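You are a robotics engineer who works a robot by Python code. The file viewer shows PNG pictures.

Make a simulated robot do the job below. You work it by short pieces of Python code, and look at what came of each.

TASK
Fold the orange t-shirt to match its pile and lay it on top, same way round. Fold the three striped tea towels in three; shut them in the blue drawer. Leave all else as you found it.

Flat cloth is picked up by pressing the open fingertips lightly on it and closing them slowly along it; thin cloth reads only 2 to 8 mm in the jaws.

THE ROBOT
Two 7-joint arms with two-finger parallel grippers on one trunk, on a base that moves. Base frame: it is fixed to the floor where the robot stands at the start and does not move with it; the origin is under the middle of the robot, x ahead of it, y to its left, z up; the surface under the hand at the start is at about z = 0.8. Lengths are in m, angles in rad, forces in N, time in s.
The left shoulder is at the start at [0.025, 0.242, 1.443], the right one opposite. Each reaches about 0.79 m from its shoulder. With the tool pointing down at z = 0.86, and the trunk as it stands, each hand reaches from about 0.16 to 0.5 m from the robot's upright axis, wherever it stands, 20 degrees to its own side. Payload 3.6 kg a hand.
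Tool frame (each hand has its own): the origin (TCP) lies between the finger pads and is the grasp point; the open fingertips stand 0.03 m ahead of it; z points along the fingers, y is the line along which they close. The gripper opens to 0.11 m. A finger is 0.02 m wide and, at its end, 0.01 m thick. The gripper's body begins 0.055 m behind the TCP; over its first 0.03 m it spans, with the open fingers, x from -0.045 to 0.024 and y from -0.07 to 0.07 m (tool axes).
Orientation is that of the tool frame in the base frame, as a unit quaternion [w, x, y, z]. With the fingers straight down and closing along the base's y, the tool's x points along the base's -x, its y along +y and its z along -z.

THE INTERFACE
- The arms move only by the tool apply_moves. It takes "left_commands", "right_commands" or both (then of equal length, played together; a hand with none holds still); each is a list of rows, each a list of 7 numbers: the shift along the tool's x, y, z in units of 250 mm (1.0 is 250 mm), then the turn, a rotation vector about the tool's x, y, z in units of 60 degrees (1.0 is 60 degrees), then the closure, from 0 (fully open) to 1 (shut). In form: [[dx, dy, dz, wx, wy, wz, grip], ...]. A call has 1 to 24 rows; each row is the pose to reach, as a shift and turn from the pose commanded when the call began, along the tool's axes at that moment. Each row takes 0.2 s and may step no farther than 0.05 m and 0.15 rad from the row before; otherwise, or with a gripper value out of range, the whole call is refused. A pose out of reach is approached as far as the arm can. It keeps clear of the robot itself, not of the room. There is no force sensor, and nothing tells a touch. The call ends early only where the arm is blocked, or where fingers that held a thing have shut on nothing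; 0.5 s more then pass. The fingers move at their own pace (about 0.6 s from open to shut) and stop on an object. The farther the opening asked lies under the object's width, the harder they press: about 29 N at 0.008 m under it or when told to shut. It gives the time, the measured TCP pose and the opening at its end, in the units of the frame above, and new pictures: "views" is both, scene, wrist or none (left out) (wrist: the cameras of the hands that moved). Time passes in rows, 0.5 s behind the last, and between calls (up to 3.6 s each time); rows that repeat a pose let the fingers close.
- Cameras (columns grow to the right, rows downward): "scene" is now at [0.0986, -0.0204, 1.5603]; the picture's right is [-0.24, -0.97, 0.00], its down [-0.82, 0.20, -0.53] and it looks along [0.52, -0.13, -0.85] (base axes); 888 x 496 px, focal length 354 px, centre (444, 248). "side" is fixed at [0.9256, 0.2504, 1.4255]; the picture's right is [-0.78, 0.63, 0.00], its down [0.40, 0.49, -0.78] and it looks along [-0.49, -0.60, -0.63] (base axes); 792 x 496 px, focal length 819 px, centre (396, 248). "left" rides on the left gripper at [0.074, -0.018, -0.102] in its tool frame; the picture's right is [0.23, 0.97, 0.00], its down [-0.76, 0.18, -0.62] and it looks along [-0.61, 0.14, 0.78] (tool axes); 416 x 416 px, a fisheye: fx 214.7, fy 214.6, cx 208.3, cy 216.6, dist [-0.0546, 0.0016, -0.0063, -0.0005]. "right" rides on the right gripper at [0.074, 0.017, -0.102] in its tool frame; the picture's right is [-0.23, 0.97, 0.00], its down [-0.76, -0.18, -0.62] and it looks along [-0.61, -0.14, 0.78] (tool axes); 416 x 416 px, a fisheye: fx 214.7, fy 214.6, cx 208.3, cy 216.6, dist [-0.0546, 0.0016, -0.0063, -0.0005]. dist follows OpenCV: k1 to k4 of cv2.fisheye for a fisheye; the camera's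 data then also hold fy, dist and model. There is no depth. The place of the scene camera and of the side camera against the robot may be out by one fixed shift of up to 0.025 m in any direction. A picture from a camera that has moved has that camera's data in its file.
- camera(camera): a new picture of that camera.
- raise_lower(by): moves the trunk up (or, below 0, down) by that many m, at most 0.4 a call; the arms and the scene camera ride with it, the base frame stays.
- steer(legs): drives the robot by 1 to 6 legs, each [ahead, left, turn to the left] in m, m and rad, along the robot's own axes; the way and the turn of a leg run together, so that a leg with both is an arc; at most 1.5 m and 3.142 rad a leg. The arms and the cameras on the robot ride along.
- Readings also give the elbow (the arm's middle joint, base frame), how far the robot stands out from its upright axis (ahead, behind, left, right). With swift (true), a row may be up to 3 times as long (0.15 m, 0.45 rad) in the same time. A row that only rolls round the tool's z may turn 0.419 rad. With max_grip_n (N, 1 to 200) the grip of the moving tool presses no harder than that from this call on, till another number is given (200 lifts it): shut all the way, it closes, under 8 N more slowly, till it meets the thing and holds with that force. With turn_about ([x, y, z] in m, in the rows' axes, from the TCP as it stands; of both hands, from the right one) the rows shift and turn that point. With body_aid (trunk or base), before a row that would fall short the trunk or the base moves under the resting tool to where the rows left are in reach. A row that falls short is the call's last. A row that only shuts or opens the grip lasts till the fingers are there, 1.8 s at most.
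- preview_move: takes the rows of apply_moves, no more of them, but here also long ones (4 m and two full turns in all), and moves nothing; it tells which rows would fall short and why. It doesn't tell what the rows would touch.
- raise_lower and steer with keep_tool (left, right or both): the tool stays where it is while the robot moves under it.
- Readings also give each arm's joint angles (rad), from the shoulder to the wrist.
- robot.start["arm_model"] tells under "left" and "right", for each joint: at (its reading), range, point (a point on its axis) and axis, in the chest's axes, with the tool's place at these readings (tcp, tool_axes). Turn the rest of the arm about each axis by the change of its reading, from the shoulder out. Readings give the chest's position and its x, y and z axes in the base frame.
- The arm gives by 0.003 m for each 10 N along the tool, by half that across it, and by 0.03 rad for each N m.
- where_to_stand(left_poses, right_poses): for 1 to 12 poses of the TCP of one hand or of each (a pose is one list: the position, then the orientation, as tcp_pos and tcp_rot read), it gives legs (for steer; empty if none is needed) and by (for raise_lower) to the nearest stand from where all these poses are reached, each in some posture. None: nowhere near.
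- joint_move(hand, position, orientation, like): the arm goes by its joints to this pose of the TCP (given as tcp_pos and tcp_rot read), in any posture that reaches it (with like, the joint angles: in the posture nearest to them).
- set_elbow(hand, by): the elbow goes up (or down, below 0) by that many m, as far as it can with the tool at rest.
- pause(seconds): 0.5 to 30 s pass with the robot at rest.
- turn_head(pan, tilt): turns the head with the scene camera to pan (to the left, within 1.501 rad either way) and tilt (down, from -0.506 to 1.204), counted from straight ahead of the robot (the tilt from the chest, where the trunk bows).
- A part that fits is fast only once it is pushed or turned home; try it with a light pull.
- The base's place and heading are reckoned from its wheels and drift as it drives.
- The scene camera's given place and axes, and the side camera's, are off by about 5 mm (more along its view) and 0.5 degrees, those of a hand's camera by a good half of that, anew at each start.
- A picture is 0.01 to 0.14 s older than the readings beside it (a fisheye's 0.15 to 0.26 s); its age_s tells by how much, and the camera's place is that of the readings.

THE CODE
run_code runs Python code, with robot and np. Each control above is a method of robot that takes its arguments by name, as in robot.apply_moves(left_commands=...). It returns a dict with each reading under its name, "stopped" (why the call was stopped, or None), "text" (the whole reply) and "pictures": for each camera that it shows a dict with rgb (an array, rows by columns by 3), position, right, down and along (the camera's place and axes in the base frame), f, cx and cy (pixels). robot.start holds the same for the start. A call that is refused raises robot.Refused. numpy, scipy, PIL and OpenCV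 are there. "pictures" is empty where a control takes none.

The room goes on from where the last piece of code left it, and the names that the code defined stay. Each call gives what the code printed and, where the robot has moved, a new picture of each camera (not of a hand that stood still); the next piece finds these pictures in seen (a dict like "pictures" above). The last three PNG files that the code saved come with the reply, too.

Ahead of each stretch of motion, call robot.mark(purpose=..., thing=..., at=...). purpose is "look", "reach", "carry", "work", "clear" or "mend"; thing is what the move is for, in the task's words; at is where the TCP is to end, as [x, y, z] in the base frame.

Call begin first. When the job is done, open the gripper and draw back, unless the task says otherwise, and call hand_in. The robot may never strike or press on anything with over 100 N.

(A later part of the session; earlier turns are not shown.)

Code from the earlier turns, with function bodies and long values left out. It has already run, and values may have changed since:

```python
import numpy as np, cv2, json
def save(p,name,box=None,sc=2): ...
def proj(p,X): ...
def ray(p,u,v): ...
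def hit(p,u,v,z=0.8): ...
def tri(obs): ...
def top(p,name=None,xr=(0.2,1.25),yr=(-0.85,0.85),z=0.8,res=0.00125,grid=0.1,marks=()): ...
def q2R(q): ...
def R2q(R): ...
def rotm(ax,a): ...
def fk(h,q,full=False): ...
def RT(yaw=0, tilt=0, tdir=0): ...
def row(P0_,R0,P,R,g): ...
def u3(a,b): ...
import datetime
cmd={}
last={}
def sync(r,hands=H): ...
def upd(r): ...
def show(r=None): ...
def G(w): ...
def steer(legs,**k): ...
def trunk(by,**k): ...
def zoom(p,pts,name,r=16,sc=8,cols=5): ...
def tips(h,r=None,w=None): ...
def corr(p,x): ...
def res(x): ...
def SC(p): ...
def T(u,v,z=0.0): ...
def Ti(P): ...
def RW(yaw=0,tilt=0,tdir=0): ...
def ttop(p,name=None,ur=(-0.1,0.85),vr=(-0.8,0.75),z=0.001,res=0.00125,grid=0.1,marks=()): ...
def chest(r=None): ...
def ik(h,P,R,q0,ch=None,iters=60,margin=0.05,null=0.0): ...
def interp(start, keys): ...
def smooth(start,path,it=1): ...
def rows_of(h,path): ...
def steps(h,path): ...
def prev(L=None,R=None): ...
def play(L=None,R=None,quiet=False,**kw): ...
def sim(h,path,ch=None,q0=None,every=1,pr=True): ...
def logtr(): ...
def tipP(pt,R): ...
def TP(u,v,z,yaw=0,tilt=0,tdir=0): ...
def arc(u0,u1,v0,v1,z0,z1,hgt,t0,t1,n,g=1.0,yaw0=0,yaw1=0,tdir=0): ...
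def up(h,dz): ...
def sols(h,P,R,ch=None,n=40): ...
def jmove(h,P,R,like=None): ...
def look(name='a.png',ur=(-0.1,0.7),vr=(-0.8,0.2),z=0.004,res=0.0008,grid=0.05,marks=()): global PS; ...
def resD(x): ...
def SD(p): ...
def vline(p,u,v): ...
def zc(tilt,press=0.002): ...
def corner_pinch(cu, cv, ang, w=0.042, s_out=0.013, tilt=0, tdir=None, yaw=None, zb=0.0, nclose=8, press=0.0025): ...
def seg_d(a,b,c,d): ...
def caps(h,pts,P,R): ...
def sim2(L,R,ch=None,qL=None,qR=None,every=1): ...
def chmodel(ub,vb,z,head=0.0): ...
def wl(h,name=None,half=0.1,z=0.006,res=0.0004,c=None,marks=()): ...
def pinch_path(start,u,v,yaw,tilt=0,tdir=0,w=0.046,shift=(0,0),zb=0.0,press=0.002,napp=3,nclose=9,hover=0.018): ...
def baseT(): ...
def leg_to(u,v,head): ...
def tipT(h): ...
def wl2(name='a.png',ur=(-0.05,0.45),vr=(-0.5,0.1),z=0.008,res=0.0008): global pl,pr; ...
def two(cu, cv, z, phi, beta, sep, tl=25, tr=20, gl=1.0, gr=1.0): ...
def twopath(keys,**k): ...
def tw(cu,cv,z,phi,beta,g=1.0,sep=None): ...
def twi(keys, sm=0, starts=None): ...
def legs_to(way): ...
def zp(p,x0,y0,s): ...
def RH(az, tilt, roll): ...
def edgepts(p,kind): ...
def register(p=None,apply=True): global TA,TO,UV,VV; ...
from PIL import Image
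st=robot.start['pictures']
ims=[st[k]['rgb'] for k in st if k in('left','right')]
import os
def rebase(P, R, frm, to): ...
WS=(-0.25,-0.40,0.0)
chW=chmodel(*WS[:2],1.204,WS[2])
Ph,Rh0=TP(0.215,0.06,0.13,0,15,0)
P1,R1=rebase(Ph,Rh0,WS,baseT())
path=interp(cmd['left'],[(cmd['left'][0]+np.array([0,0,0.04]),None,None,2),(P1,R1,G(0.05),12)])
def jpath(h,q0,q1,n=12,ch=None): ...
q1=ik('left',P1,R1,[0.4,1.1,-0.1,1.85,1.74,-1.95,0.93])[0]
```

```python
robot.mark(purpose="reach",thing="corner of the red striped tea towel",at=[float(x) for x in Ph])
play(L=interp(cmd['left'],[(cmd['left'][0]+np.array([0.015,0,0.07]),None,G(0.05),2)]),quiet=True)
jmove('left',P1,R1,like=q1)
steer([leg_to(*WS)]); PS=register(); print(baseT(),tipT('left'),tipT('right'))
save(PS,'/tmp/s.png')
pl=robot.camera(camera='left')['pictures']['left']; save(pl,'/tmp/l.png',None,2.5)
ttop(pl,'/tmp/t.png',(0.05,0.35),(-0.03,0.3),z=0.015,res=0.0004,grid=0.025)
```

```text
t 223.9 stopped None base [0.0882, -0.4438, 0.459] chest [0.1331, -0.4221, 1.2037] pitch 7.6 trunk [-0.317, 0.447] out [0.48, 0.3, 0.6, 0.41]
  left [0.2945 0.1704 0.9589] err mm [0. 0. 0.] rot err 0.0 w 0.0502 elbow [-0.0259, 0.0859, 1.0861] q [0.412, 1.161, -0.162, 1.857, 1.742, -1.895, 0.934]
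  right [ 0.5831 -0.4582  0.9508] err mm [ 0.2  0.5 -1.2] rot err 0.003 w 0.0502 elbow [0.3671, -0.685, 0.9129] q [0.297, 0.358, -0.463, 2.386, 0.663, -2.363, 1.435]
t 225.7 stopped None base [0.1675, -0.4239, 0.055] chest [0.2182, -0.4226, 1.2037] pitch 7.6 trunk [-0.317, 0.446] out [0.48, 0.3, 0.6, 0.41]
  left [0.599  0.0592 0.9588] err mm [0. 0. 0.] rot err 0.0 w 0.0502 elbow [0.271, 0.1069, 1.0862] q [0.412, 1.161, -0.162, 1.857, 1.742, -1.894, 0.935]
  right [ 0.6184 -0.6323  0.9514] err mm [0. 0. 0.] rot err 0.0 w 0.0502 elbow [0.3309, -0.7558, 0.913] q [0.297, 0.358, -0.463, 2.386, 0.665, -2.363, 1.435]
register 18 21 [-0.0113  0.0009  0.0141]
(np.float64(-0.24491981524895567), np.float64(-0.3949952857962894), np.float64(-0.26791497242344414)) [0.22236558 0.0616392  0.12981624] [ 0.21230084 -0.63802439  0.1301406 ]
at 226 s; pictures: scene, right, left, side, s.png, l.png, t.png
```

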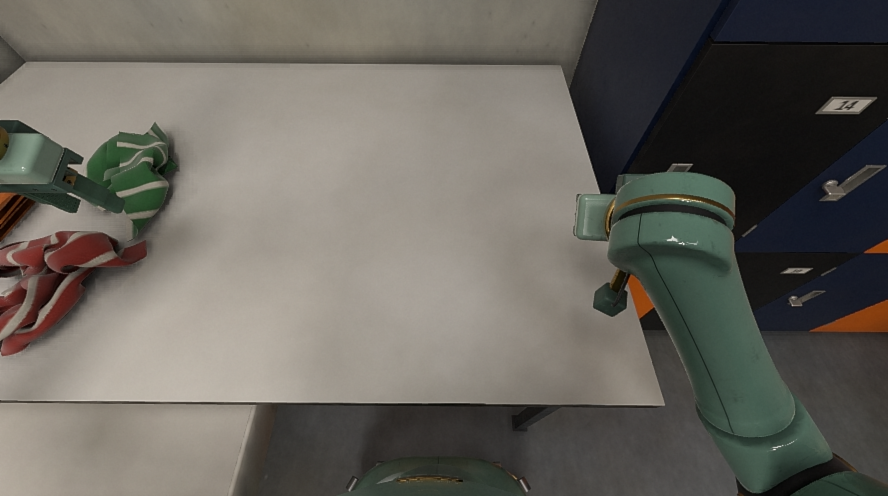

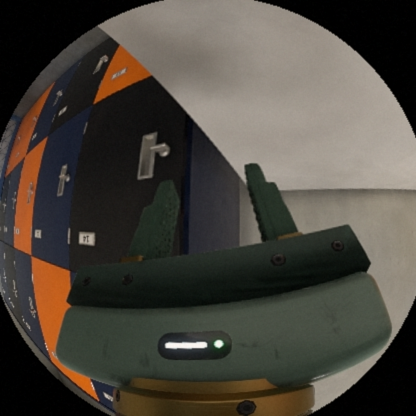

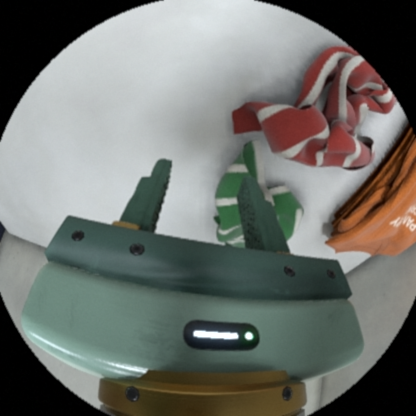

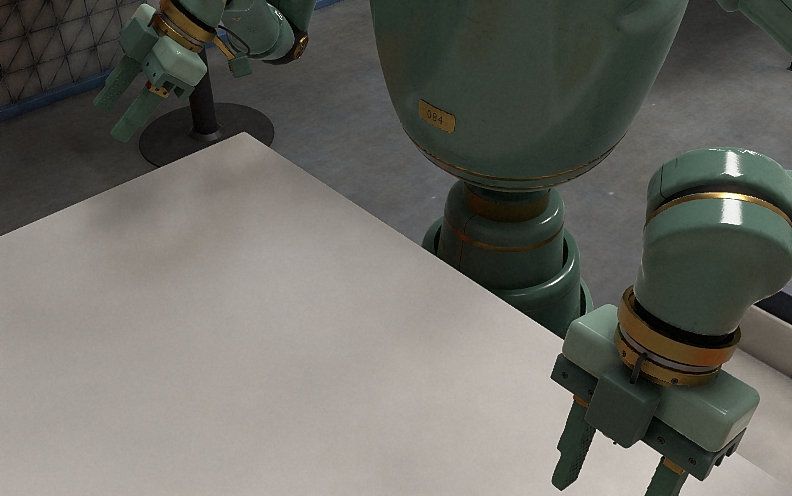

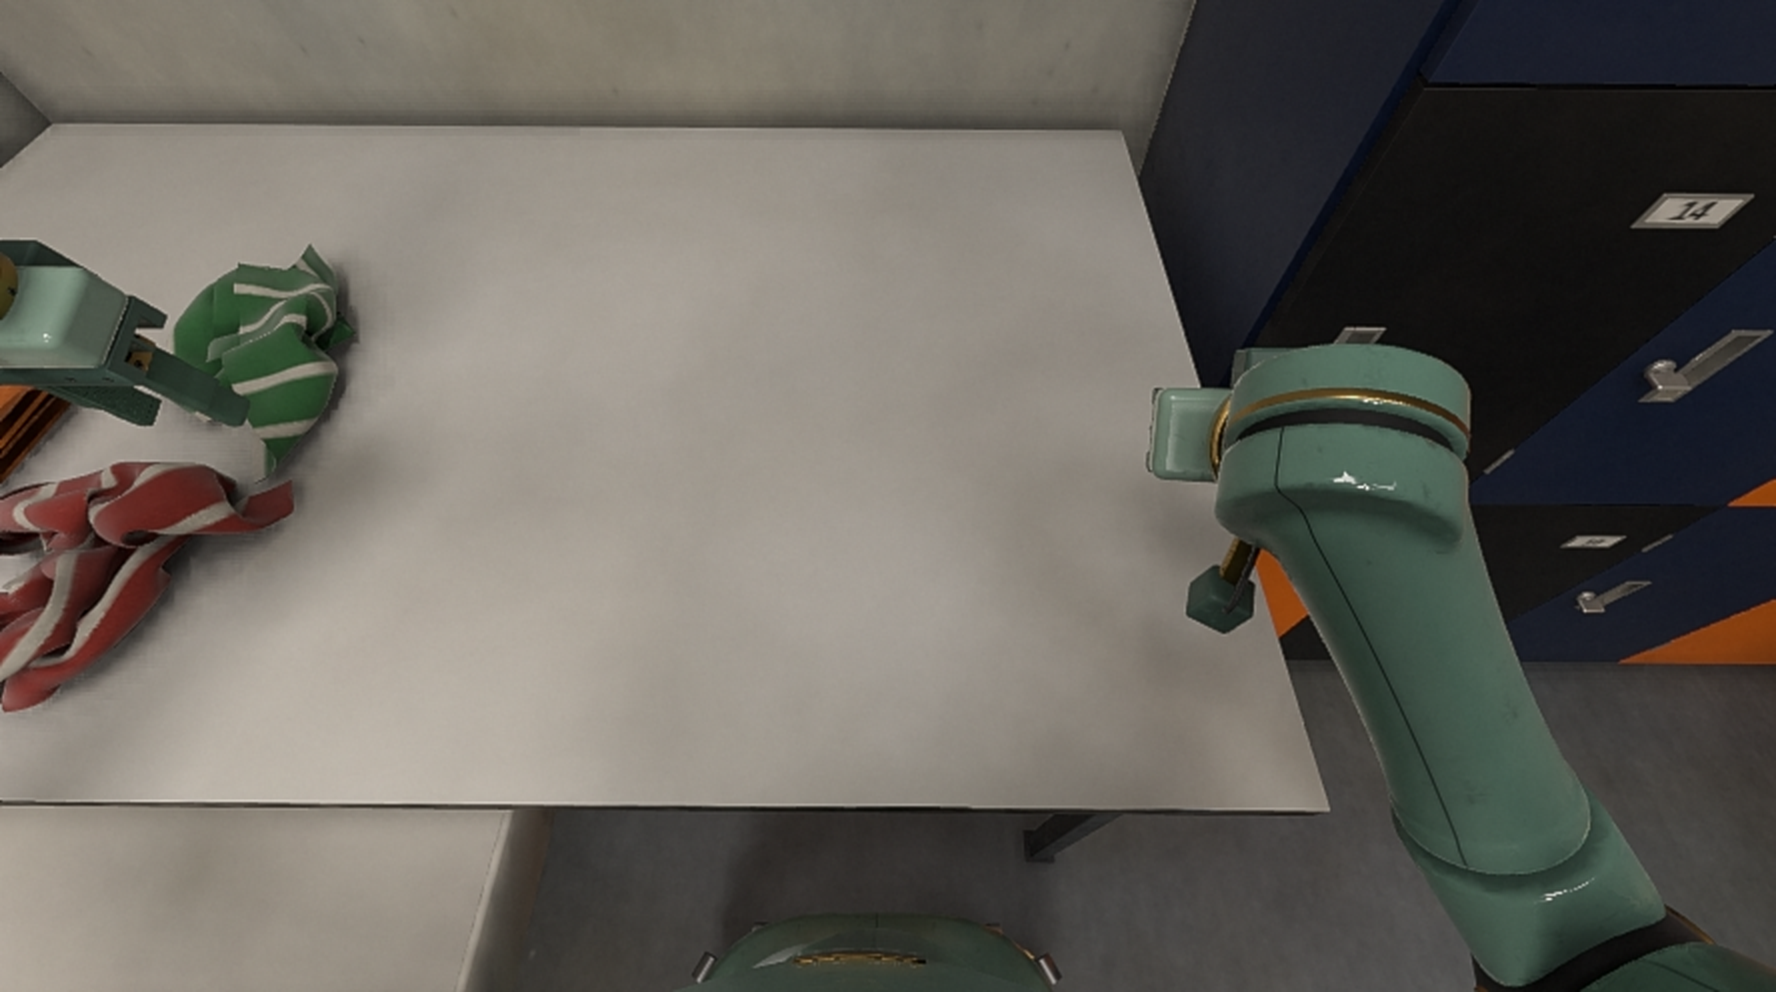

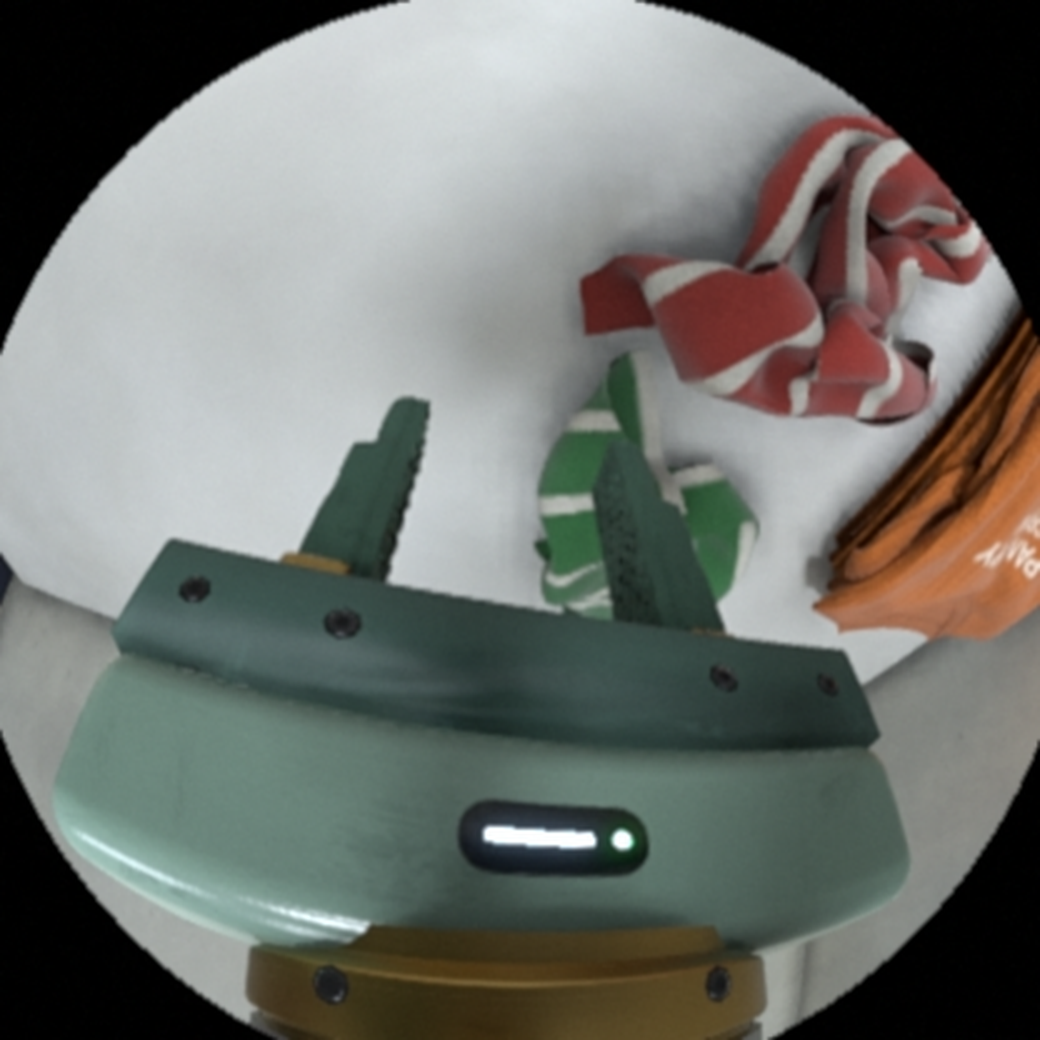

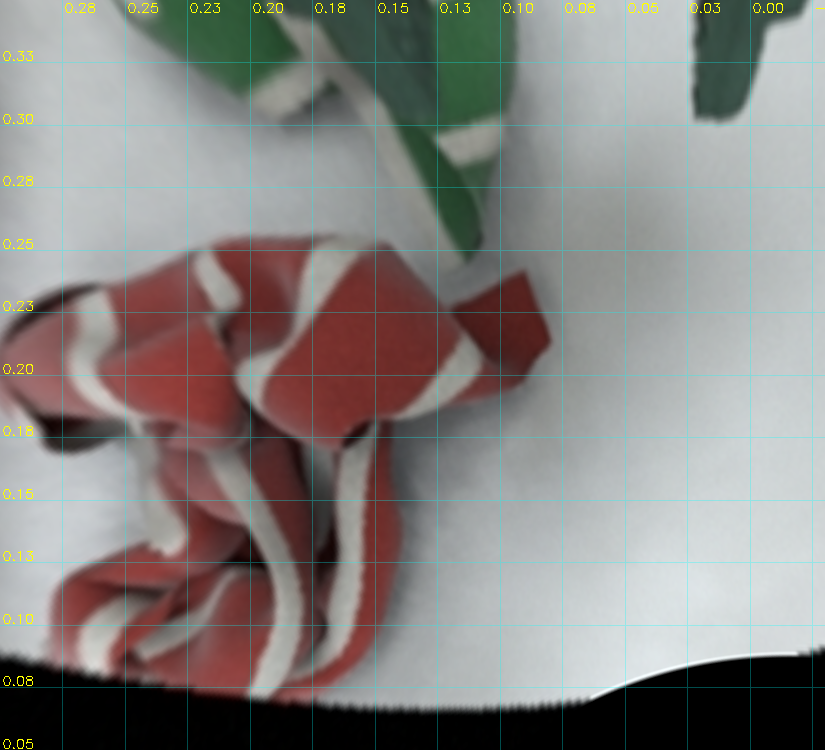

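```python
fs=zp(PS,0,0,2); fl=zp(pl,0,0,2.5)
for a,b in [((291,479),(586,334)),((293,511),(581,279)),((265,481),(636,354)),((262,526),(612,258)),((232,503),(645,290))]:
    X,e=tri([fs(*a),fl(*b)]); print(Ti(X).round(3),np.round(e,4))
save(PS,'/tmp/s.png',(0,190,200,370),6); save(pl,'/tmp/l.png',(210,30,410,190),6)
```

```text
[0.247 0.09  0.016] [0.0054 0.0054]
[0.22  0.08  0.011] [0.0045 0.0045]
[0.253 0.12  0.008] [0.0032 0.0032]
[0.2   0.088 0.023] [0.0037 0.0037]
[0.206 0.1   0.042] [0.0069 0.0069]
at 226 s; pictures: s.png, l.png
```

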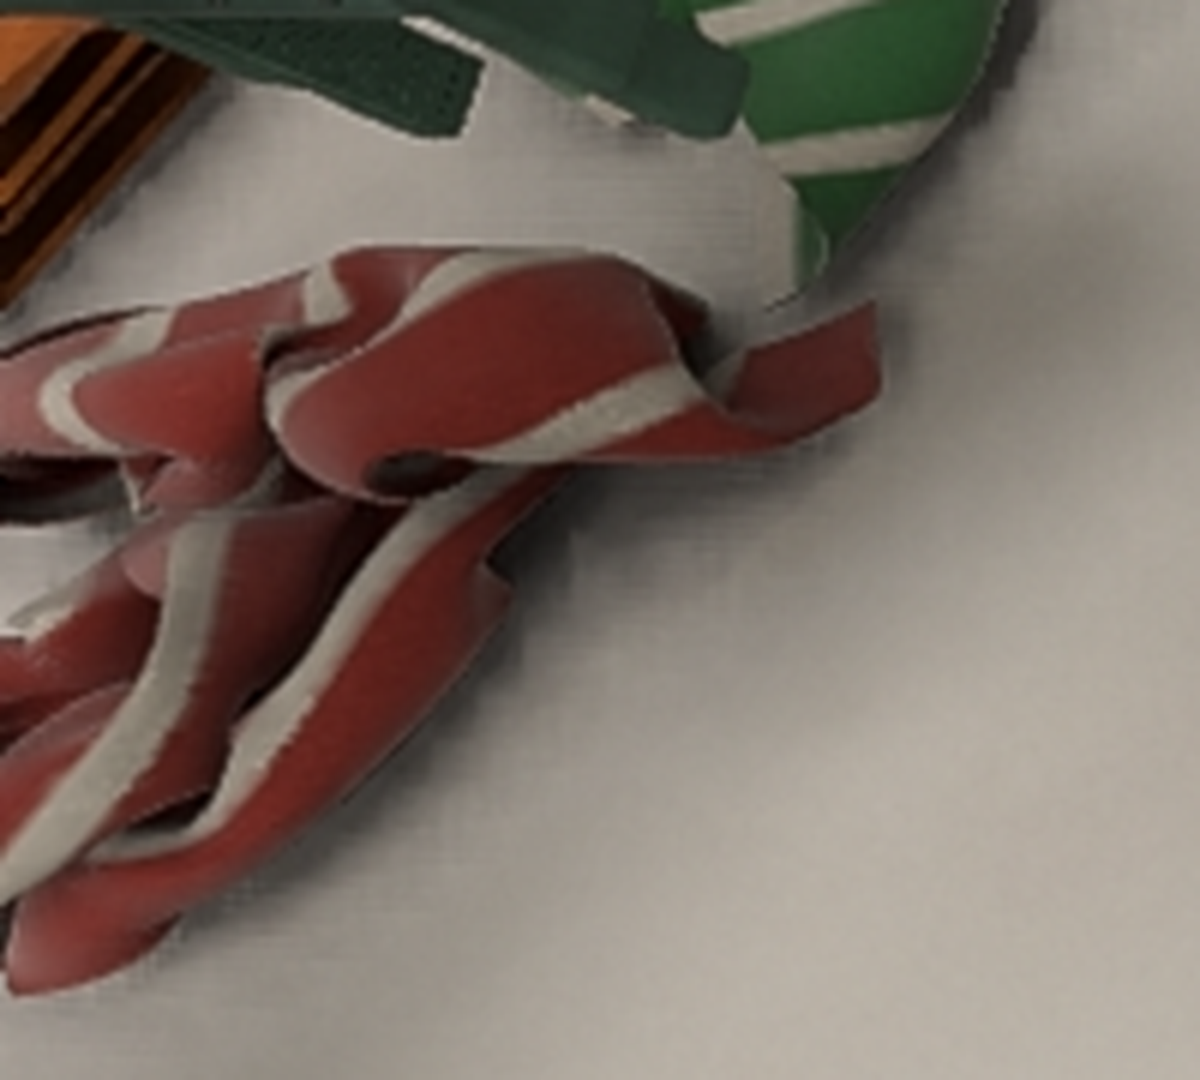

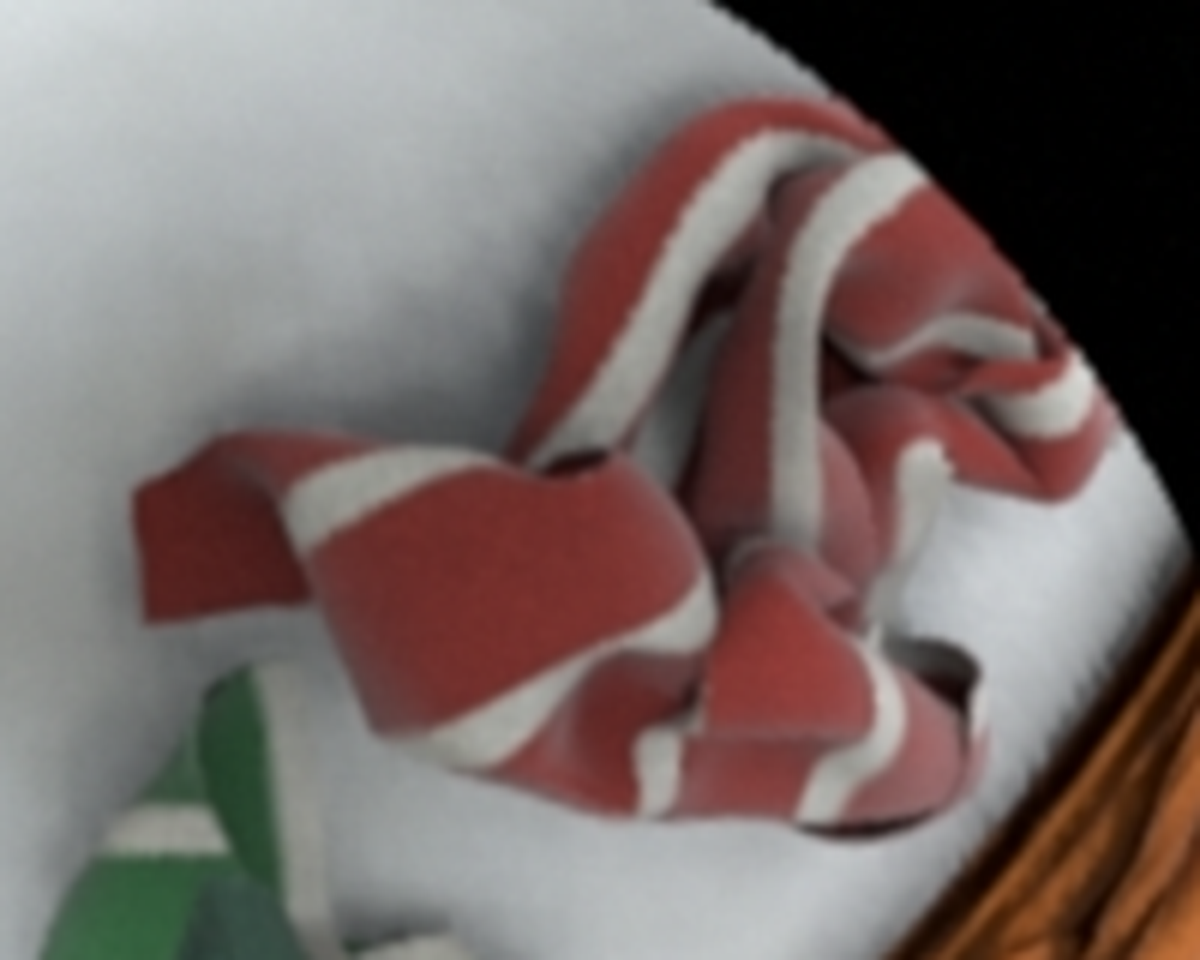

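```python
yaw=-90; tl=10; td=90
A=interp(cmd['left'],[(*TP(0.218,0.09,0.05,yaw,tl,td),G(0.062),11)])
A+=pinch_path(A[-1],0.218,0.094,yaw,tl,td,w=0.062,napp=1,nclose=7,hover=0.025)
B=interp(A[-1],[(*TP(0.218,0.10,0.12,yaw,0,td),None,3),(*TP(0.20,0.05,0.32,yaw,25,-90),None,5),(*TP(0.19,-0.12,0.50,yaw,55,-90),None,6),(*TP(0.19,-0.33,0.58,yaw,70,-90),None,6)])
B=smooth(A[-1],B,2)
_=sim('left',A+B,every=2); print(steps('left',A+B))
```

```text
left 0 [ 0.44  1.15 -0.2   1.82  1.75 -1.92  0.79] err 0.0 0.0 elbow [-0.11  0.13  0.28]
left 2 [ 0.5   1.12 -0.26  1.76  1.77 -1.97  0.5 ] err 0.0 0.0 elbow [-0.1   0.12  0.28]
left 4 [ 0.55  1.1  -0.33  1.7   1.77 -2.01  0.22] err 0.0 0.0 elbow [-0.09  0.12  0.27]
left 6 [ 0.6   1.07 -0.4   1.65  1.75 -2.05 -0.06] err 0.0 0.0 elbow [-0.08  0.11  0.27]
left 8 [ 0.63  1.05 -0.47  1.61  1.7  -2.07 -0.33] err 0.0 0.0 elbow [-0.07  0.11  0.27]
left 10 [ 0.65  1.03 -0.52  1.58  1.63 -2.06 -0.61] err 0.0 0.0 elbow [-0.07  0.11  0.26]
left 12 [ 0.6   0.99 -0.53  1.52  1.53 -1.95 -0.7 ] err 0.0 0.0 elbow [-0.07  0.1   0.25]
left 14 [ 0.6   0.98 -0.55  1.49  1.5  -1.91 -0.73] err 0.0 0.0 elbow [-0.07  0.1   0.25]
left 16 [ 0.61  0.99 -0.56  1.49  1.5  -1.9  -0.73] err 0.0 0.0 elbow [-0.07  0.1   0.25]
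left 18 [ 0.61  0.99 -0.58  1.49  1.5  -1.89 -0.73] err 0.0 0.0 elbow [-0.07  0.1   0.25]
left 20 [ 0.62  1.   -0.59  1.49  1.51 -1.88 -0.72] err 0.0 0.0 elbow [-0.07  0.1   0.25]
left 22 [ 0.63  1.01 -0.61  1.49  1.51 -1.87 -0.72] err 0.0 0.0 elbow [-0.07  0.1   0.25]
left 24 [ 0.73  1.13 -0.57  1.55  1.82 -2.02 -0.69] err 0.0 0.0 elbow [-0.07  0.12  0.29]
left 26 [ 0.92  1.23 -0.62  1.55  2.16 -2.17 -0.62] err 0.0 0.0 elbow [-0.07  0.13  0.33]
left 28 [ 1.2   1.29 -0.77  1.51  2.53 -2.31 -0.5 ] err 0.0 0.0 elbow [-0.07  0.14  0.37]
left 30 [ 1.84  1.33 -1.37  1.45  2.81 -2.3  -0.47] err 0.007 0.04 elbow [-0.07  0.14  0.42]
left 32 [ 2.22  1.29 -1.7   1.44  2.81 -2.25 -0.41] err 0.052 0.28 elbow [-0.07  0.14  0.45]
left 34 [ 2.15  1.24 -1.47  1.45  2.81 -2.24 -0.23] err 0.079 0.43 elbow [-0.06  0.13  0.46]
left 36 [ 1.75  1.11 -0.83  1.49  2.81 -2.21  0.05] err 0.069 0.37 elbow [-0.02  0.11  0.43]
left 38 [ 1.55  0.84 -0.44  1.59  2.81 -2.15  0.3 ] err 0.029 0.16 elbow [0.05 0.07 0.39]
left 40 [ 1.54  0.61 -0.34  1.66  2.75 -2.05  0.41] err 0.0 0.0 elbow [0.09 0.02 0.39]
left 42 [ 1.57  0.42 -0.33  1.68  2.53 -1.91  0.45] err 0.0 0.0 elbow [ 0.12 -0.04  0.39]
(np.float64(0.04029912388256183), 0.14708670138741697)
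at 226 s; pictures: none, as the robot has not moved
```

```python
B=interp(A[-1],[(*TP(0.212,0.07,0.10,yaw,5,-90),None,3),(*TP(0.19,-0.06,0.25,yaw,35,-90),None,5),(*TP(0.18,-0.22,0.43,yaw,60,-90),None,6),(*TP(0.18,-0.36,0.58,yaw,78,-90),None,5)])
B=smooth(A[-1],B,2)
_=sim('left',B,q0=sim('left',A,pr=False)[-1][0],every=2); print(steps('left',A+B))
robot.mark(purpose="reach",thing="corner of the red striped tea towel",at=[float(x) for x in A[-1][0]])
play(L=A)
pl=robot.camera(camera='left')['pictures']['left']; save(pl,'/tmp/l.png',(90,60,330,300),4)
```

```text
left 0 [ 0.65  1.06 -0.58  1.54  1.67 -1.92 -0.71] err 0.0 0.0 elbow [-0.07  0.11  0.27]
left 2 [ 0.73  1.16 -0.56  1.6   2.   -2.01 -0.66] err 0.0 0.0 elbow [-0.08  0.13  0.3 ]
left 4 [ 0.83  1.23 -0.57  1.67  2.29 -2.04 -0.57] err 0.0 0.0 elbow [-0.08  0.13  0.33]
left 6 [ 0.92  1.26 -0.57  1.73  2.54 -2.02 -0.48] err 0.0 0.0 elbow [-0.08  0.14  0.34]
left 8 [ 1.02  1.25 -0.57  1.8   2.7  -1.98 -0.36] err 0.0 0.0 elbow [-0.07  0.14  0.35]
left 10 [ 1.12  1.16 -0.53  1.84  2.78 -1.93 -0.21] err 0.0 0.0 elbow [-0.05  0.13  0.35]
left 12 [ 1.19  1.02 -0.45  1.88  2.78 -1.87 -0.04] err 0.0 0.0 elbow [-0.01  0.1   0.34]
left 14 [ 1.28  0.83 -0.39  1.88  2.7  -1.8   0.13] err 0.0 0.0 elbow [0.04 0.07 0.34]
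left 16 [ 1.39  0.63 -0.37  1.86  2.56 -1.71  0.26] err 0.0 0.0 elbow [0.08 0.02 0.35]
left 18 [ 1.49  0.44 -0.38  1.8   2.39 -1.6   0.33] err 0.0 0.0 elbow [ 0.11 -0.03  0.37]
(np.float64(0.03930265997799849), 0.14708670138741697)
t 232.1 stopped None base [0.1675, -0.4239, 0.055] chest [0.2186, -0.4235, 1.2038] pitch 7.6 trunk [-0.317, 0.446] out [0.52, 0.3, 0.56, 0.41]
  left [0.601  0.0855 0.8339] err mm [ 0.3 -1.1  1.6] rot err 0.005 w 0.0026 elbow [0.3129, 0.0578, 1.0191] q [0.51, 0.876, -0.335, 1.499, 1.435, -2.044, -0.742]
  right [ 0.6185 -0.6329  0.9512] err mm [ 0.1 -0.6 -0.2] rot err 0.0 w 0.0502 elbow [0.3309, -0.7558, 0.913] q [0.297, 0.358, -0.463, 2.386, 0.665, -2.363, 1.435]
at 232 s; pictures: scene, left, side, l.png
```

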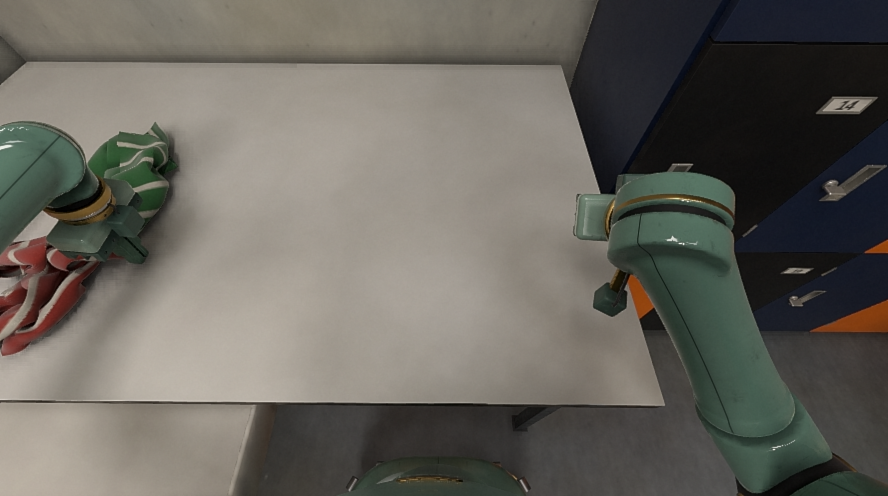

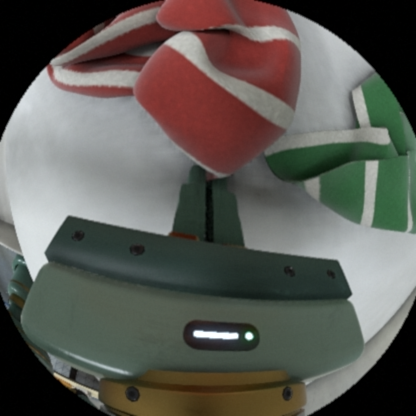

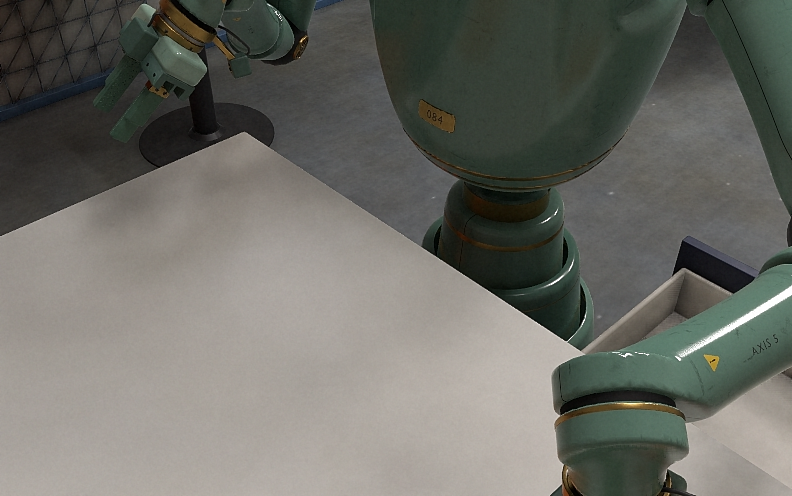

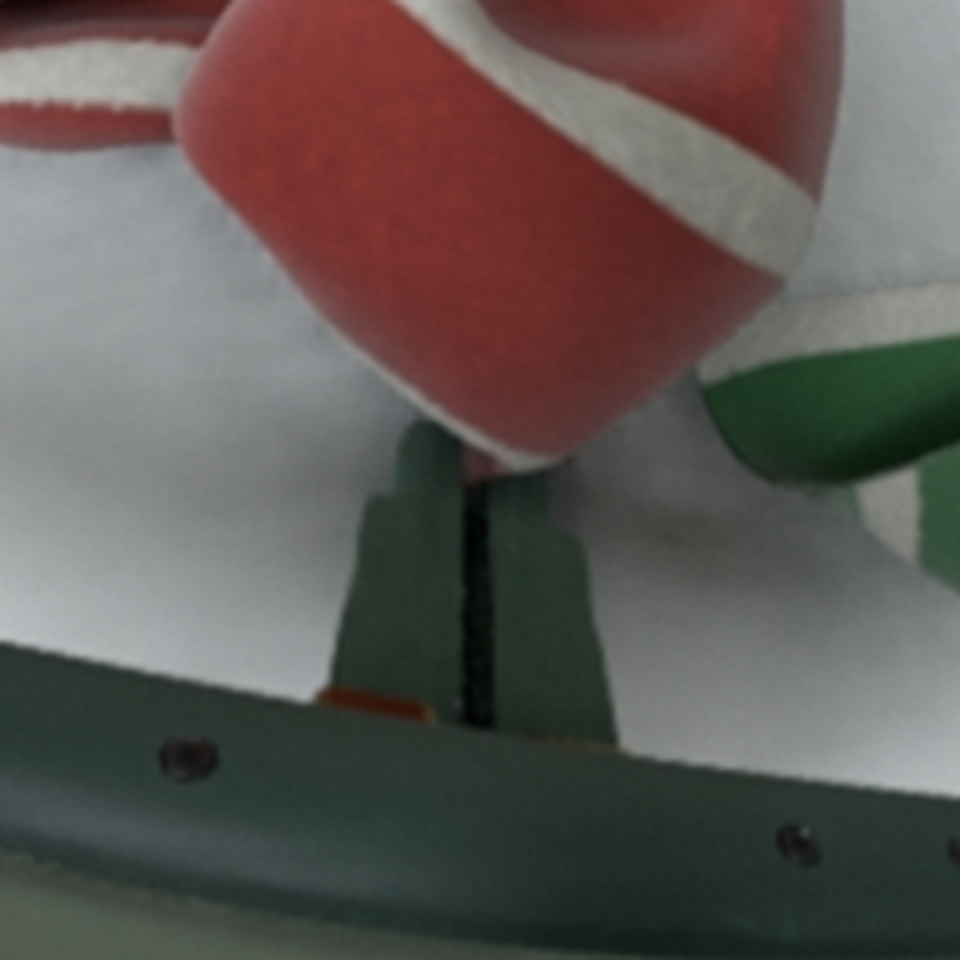

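```python
robot.mark(purpose="work",thing="red striped tea towel: lift it by a corner so it hangs out",at=[float(x) for x in B[-1][0]])
play(L=B)
r=robot.turn_head(pan=0.0,tilt=0.4); upd(r)
PS=SC(robot.camera(camera='scene')['pictures']['scene']); save(PS,'/tmp/s.png')
```

```text
t 236.5 stopped None base [0.1675, -0.4239, 0.057] chest [0.2185, -0.4227, 1.2046] pitch 7.6 trunk [-0.317, 0.446] out [0.48, 0.3, 0.45, 0.41]
  left [ 0.5872 -0.3345  1.3867] err mm [-0.6 -0.2  0.5] rot err 0.003 w 0.0026 elbow [0.496, -0.0259, 1.177] q [1.518, 0.501, -0.447, 1.806, 2.416, -1.515, 0.278]
  right [ 0.6188 -0.6324  0.9511] err mm [ 0.4 -0.1 -0.3] rot err 0.002 w 0.0502 elbow [0.3309, -0.757, 0.9139] q [0.295, 0.36, -0.464, 2.384, 0.661, -2.358, 1.435]
at 238 s; pictures: scene, left, side, s.png
```

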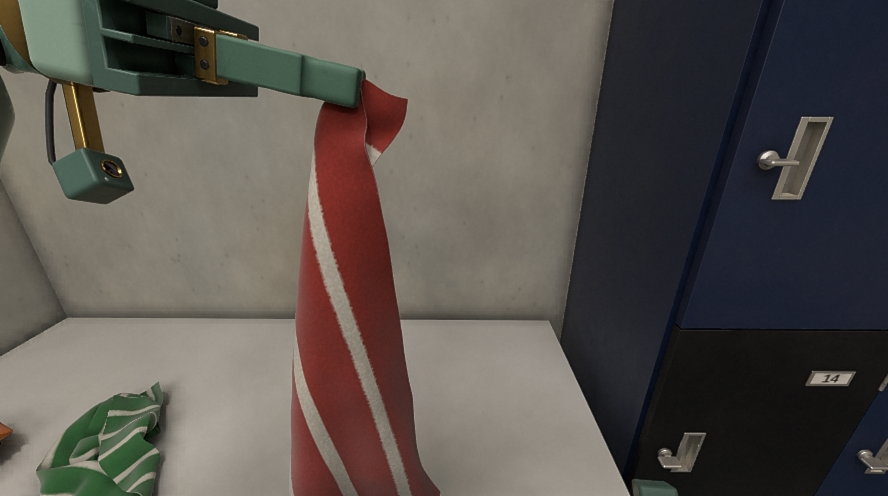

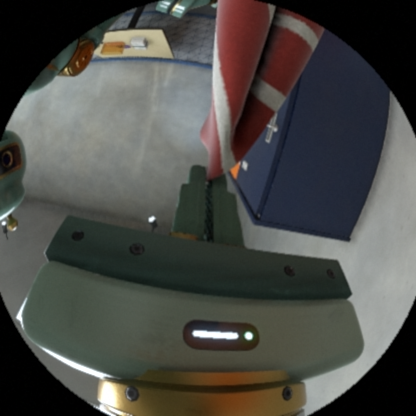

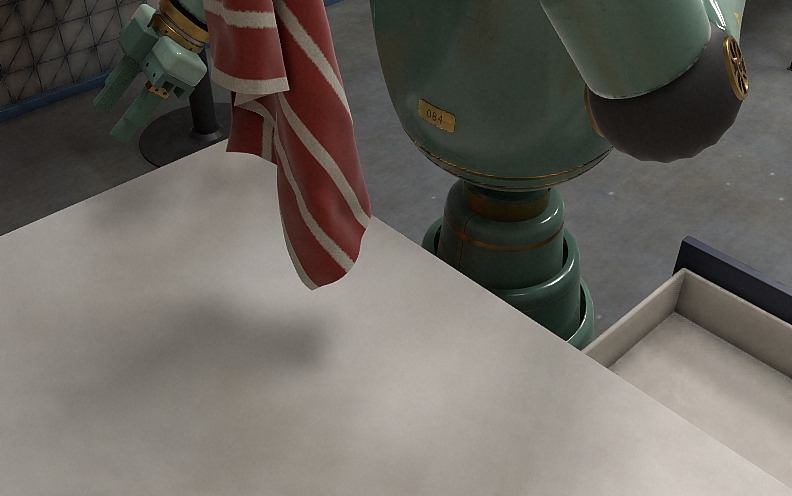

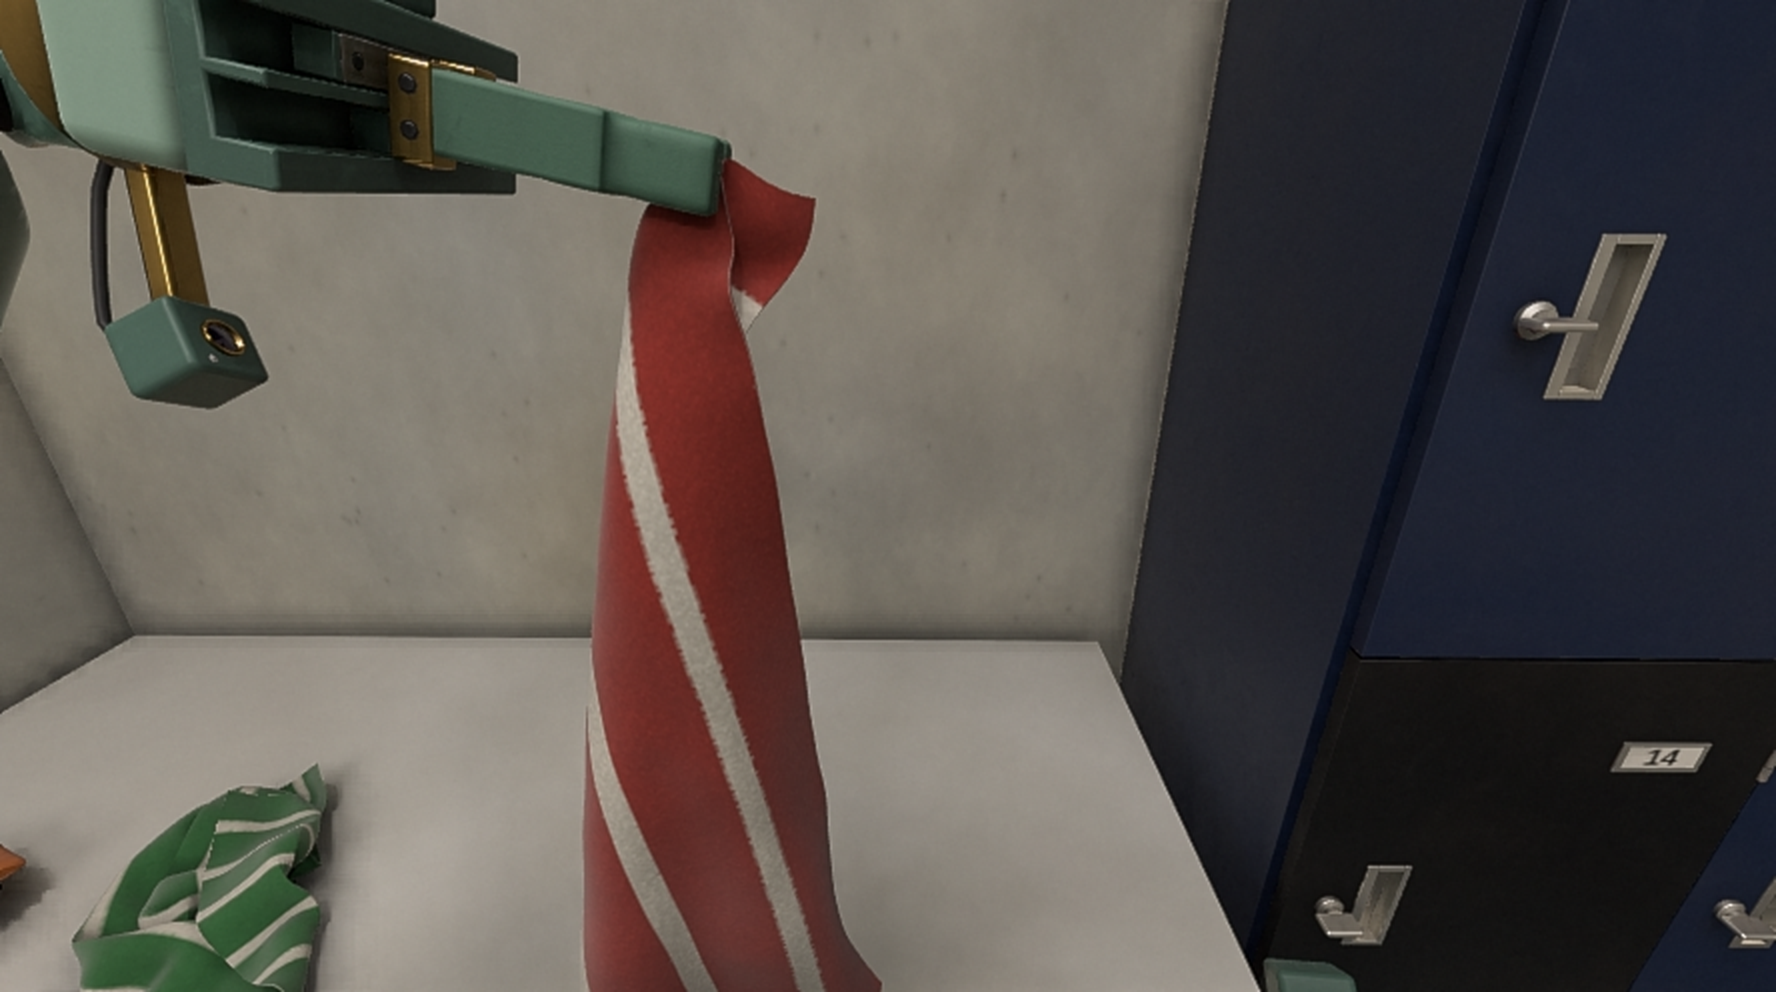

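```python
r=robot.turn_head(pan=0.0,tilt=0.75); upd(r)
PS=SC(robot.camera(camera='scene')['pictures']['scene']); save(PS,'/tmp/s.png',(240,100,560,496),3)
PD=SD(robot.camera(camera='side')['pictures']['side']); save(PD,'/tmp/d.png',(130,0,430,320),3.5)
```

```text
at 243 s; pictures: scene, side, s.png, d.png
```

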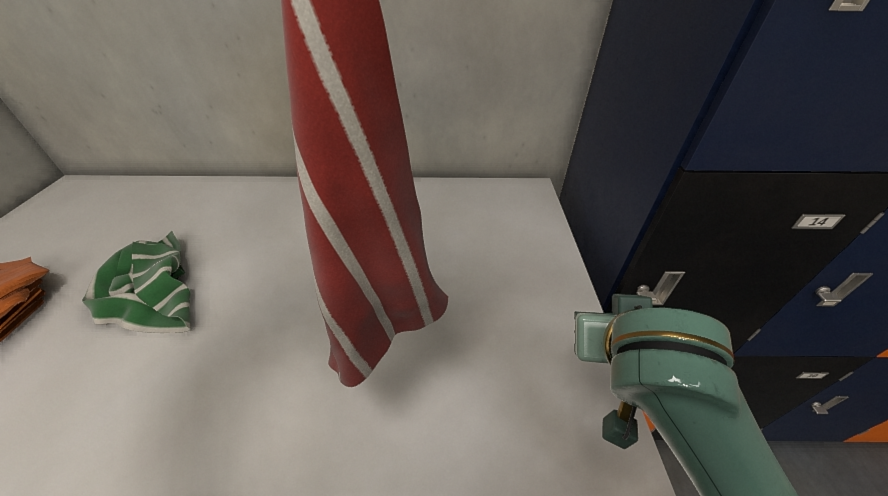

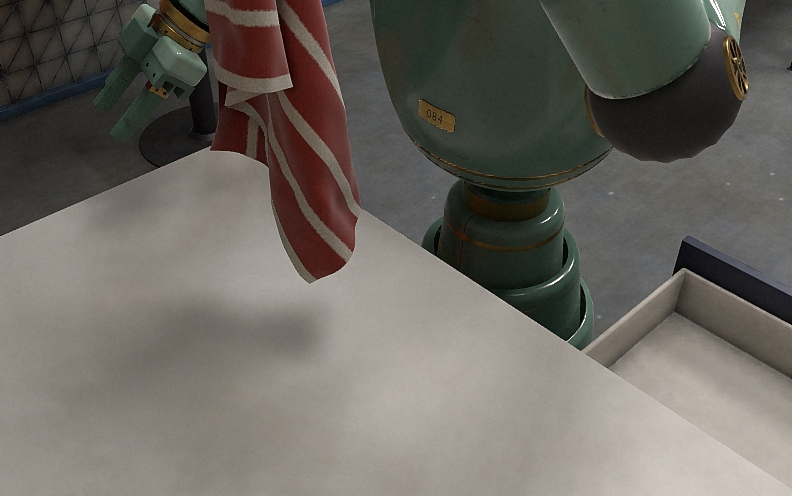

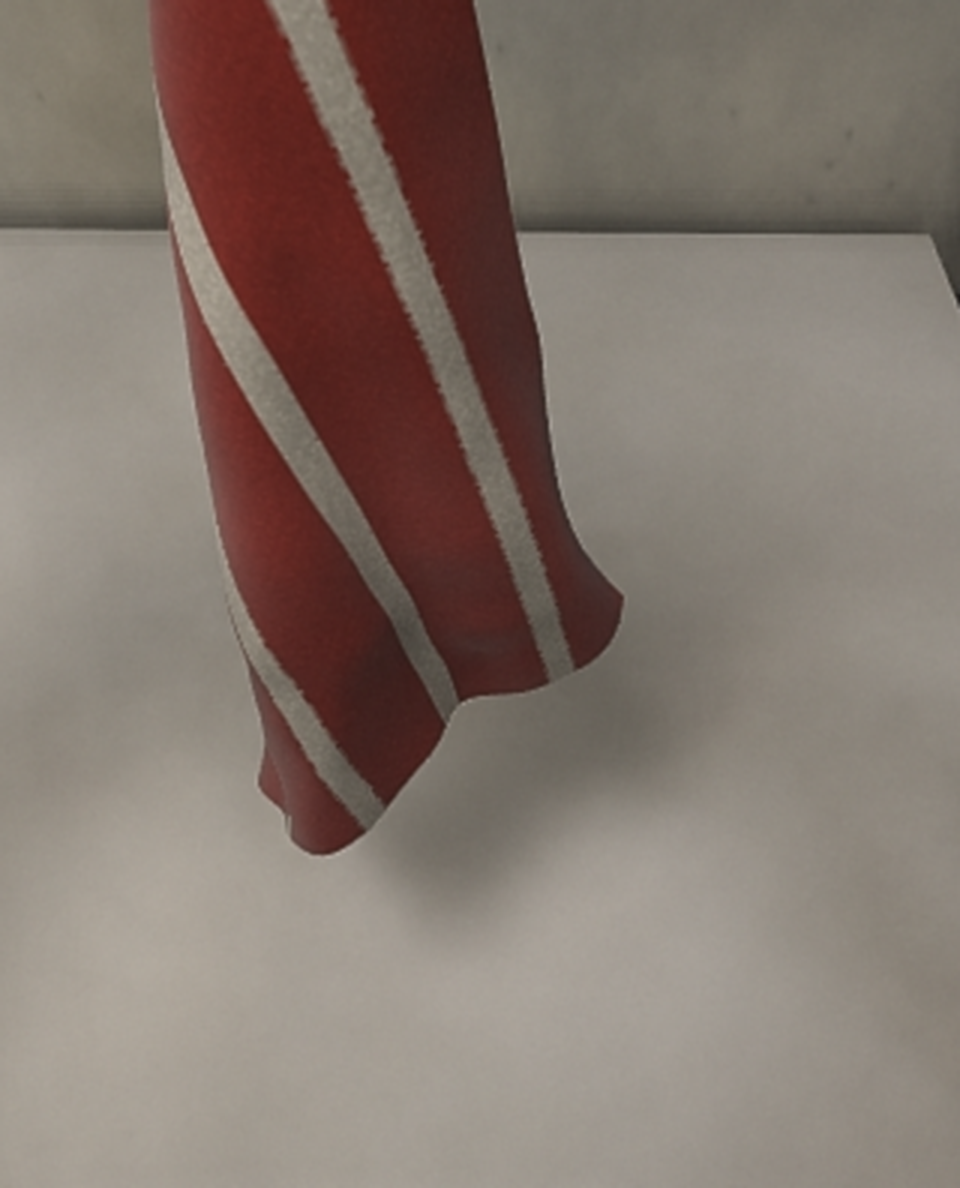

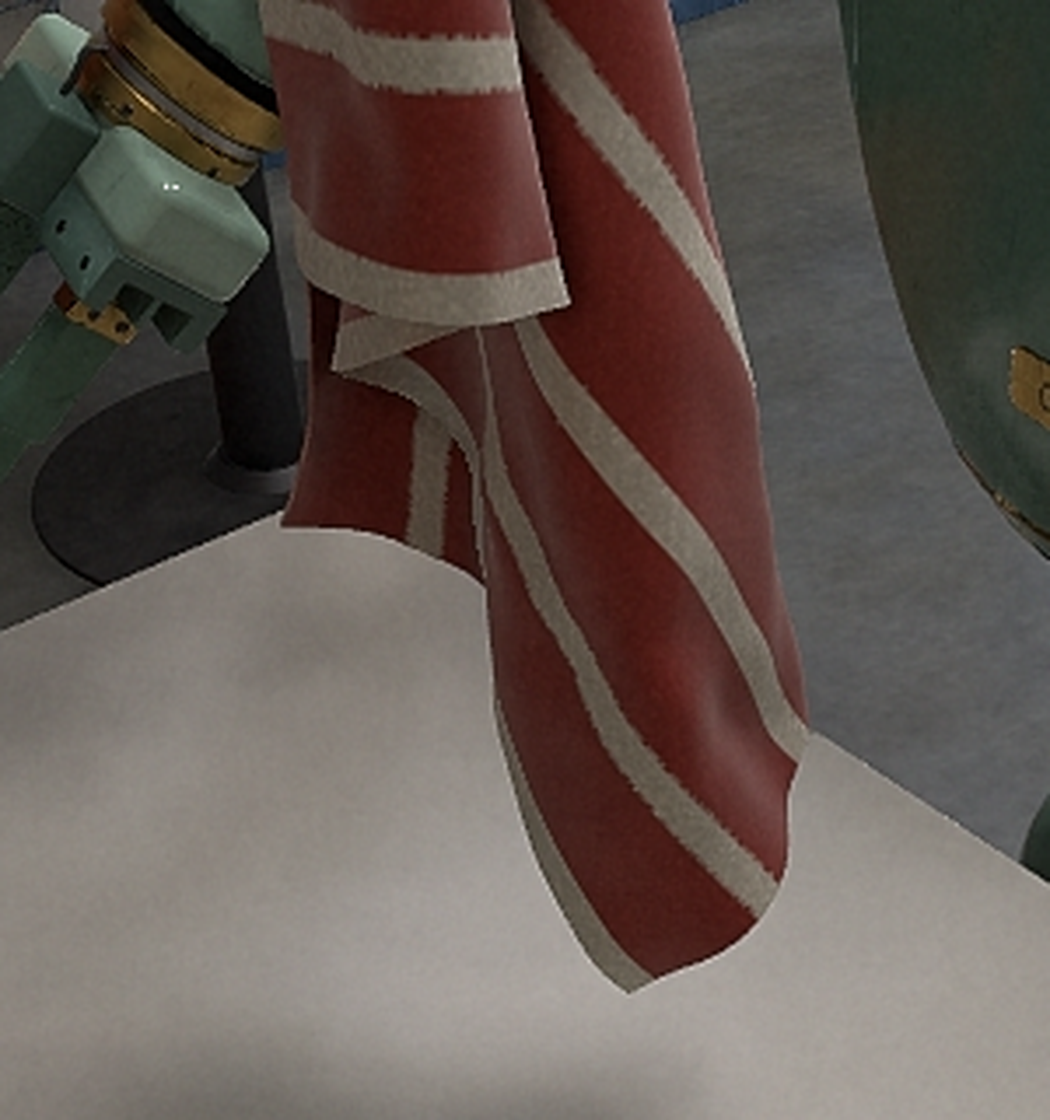

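```python
PS=SC(robot.camera(camera='scene')['pictures']['scene']); save(PS,'/tmp/s.png',(280,220,480,420),5)
PD=SD(robot.camera(camera='side')['pictures']['side']); save(PD,'/tmp/d.png',(170,40,410,320),4)
```

```text
at 243 s; pictures: s.png, d.png
```

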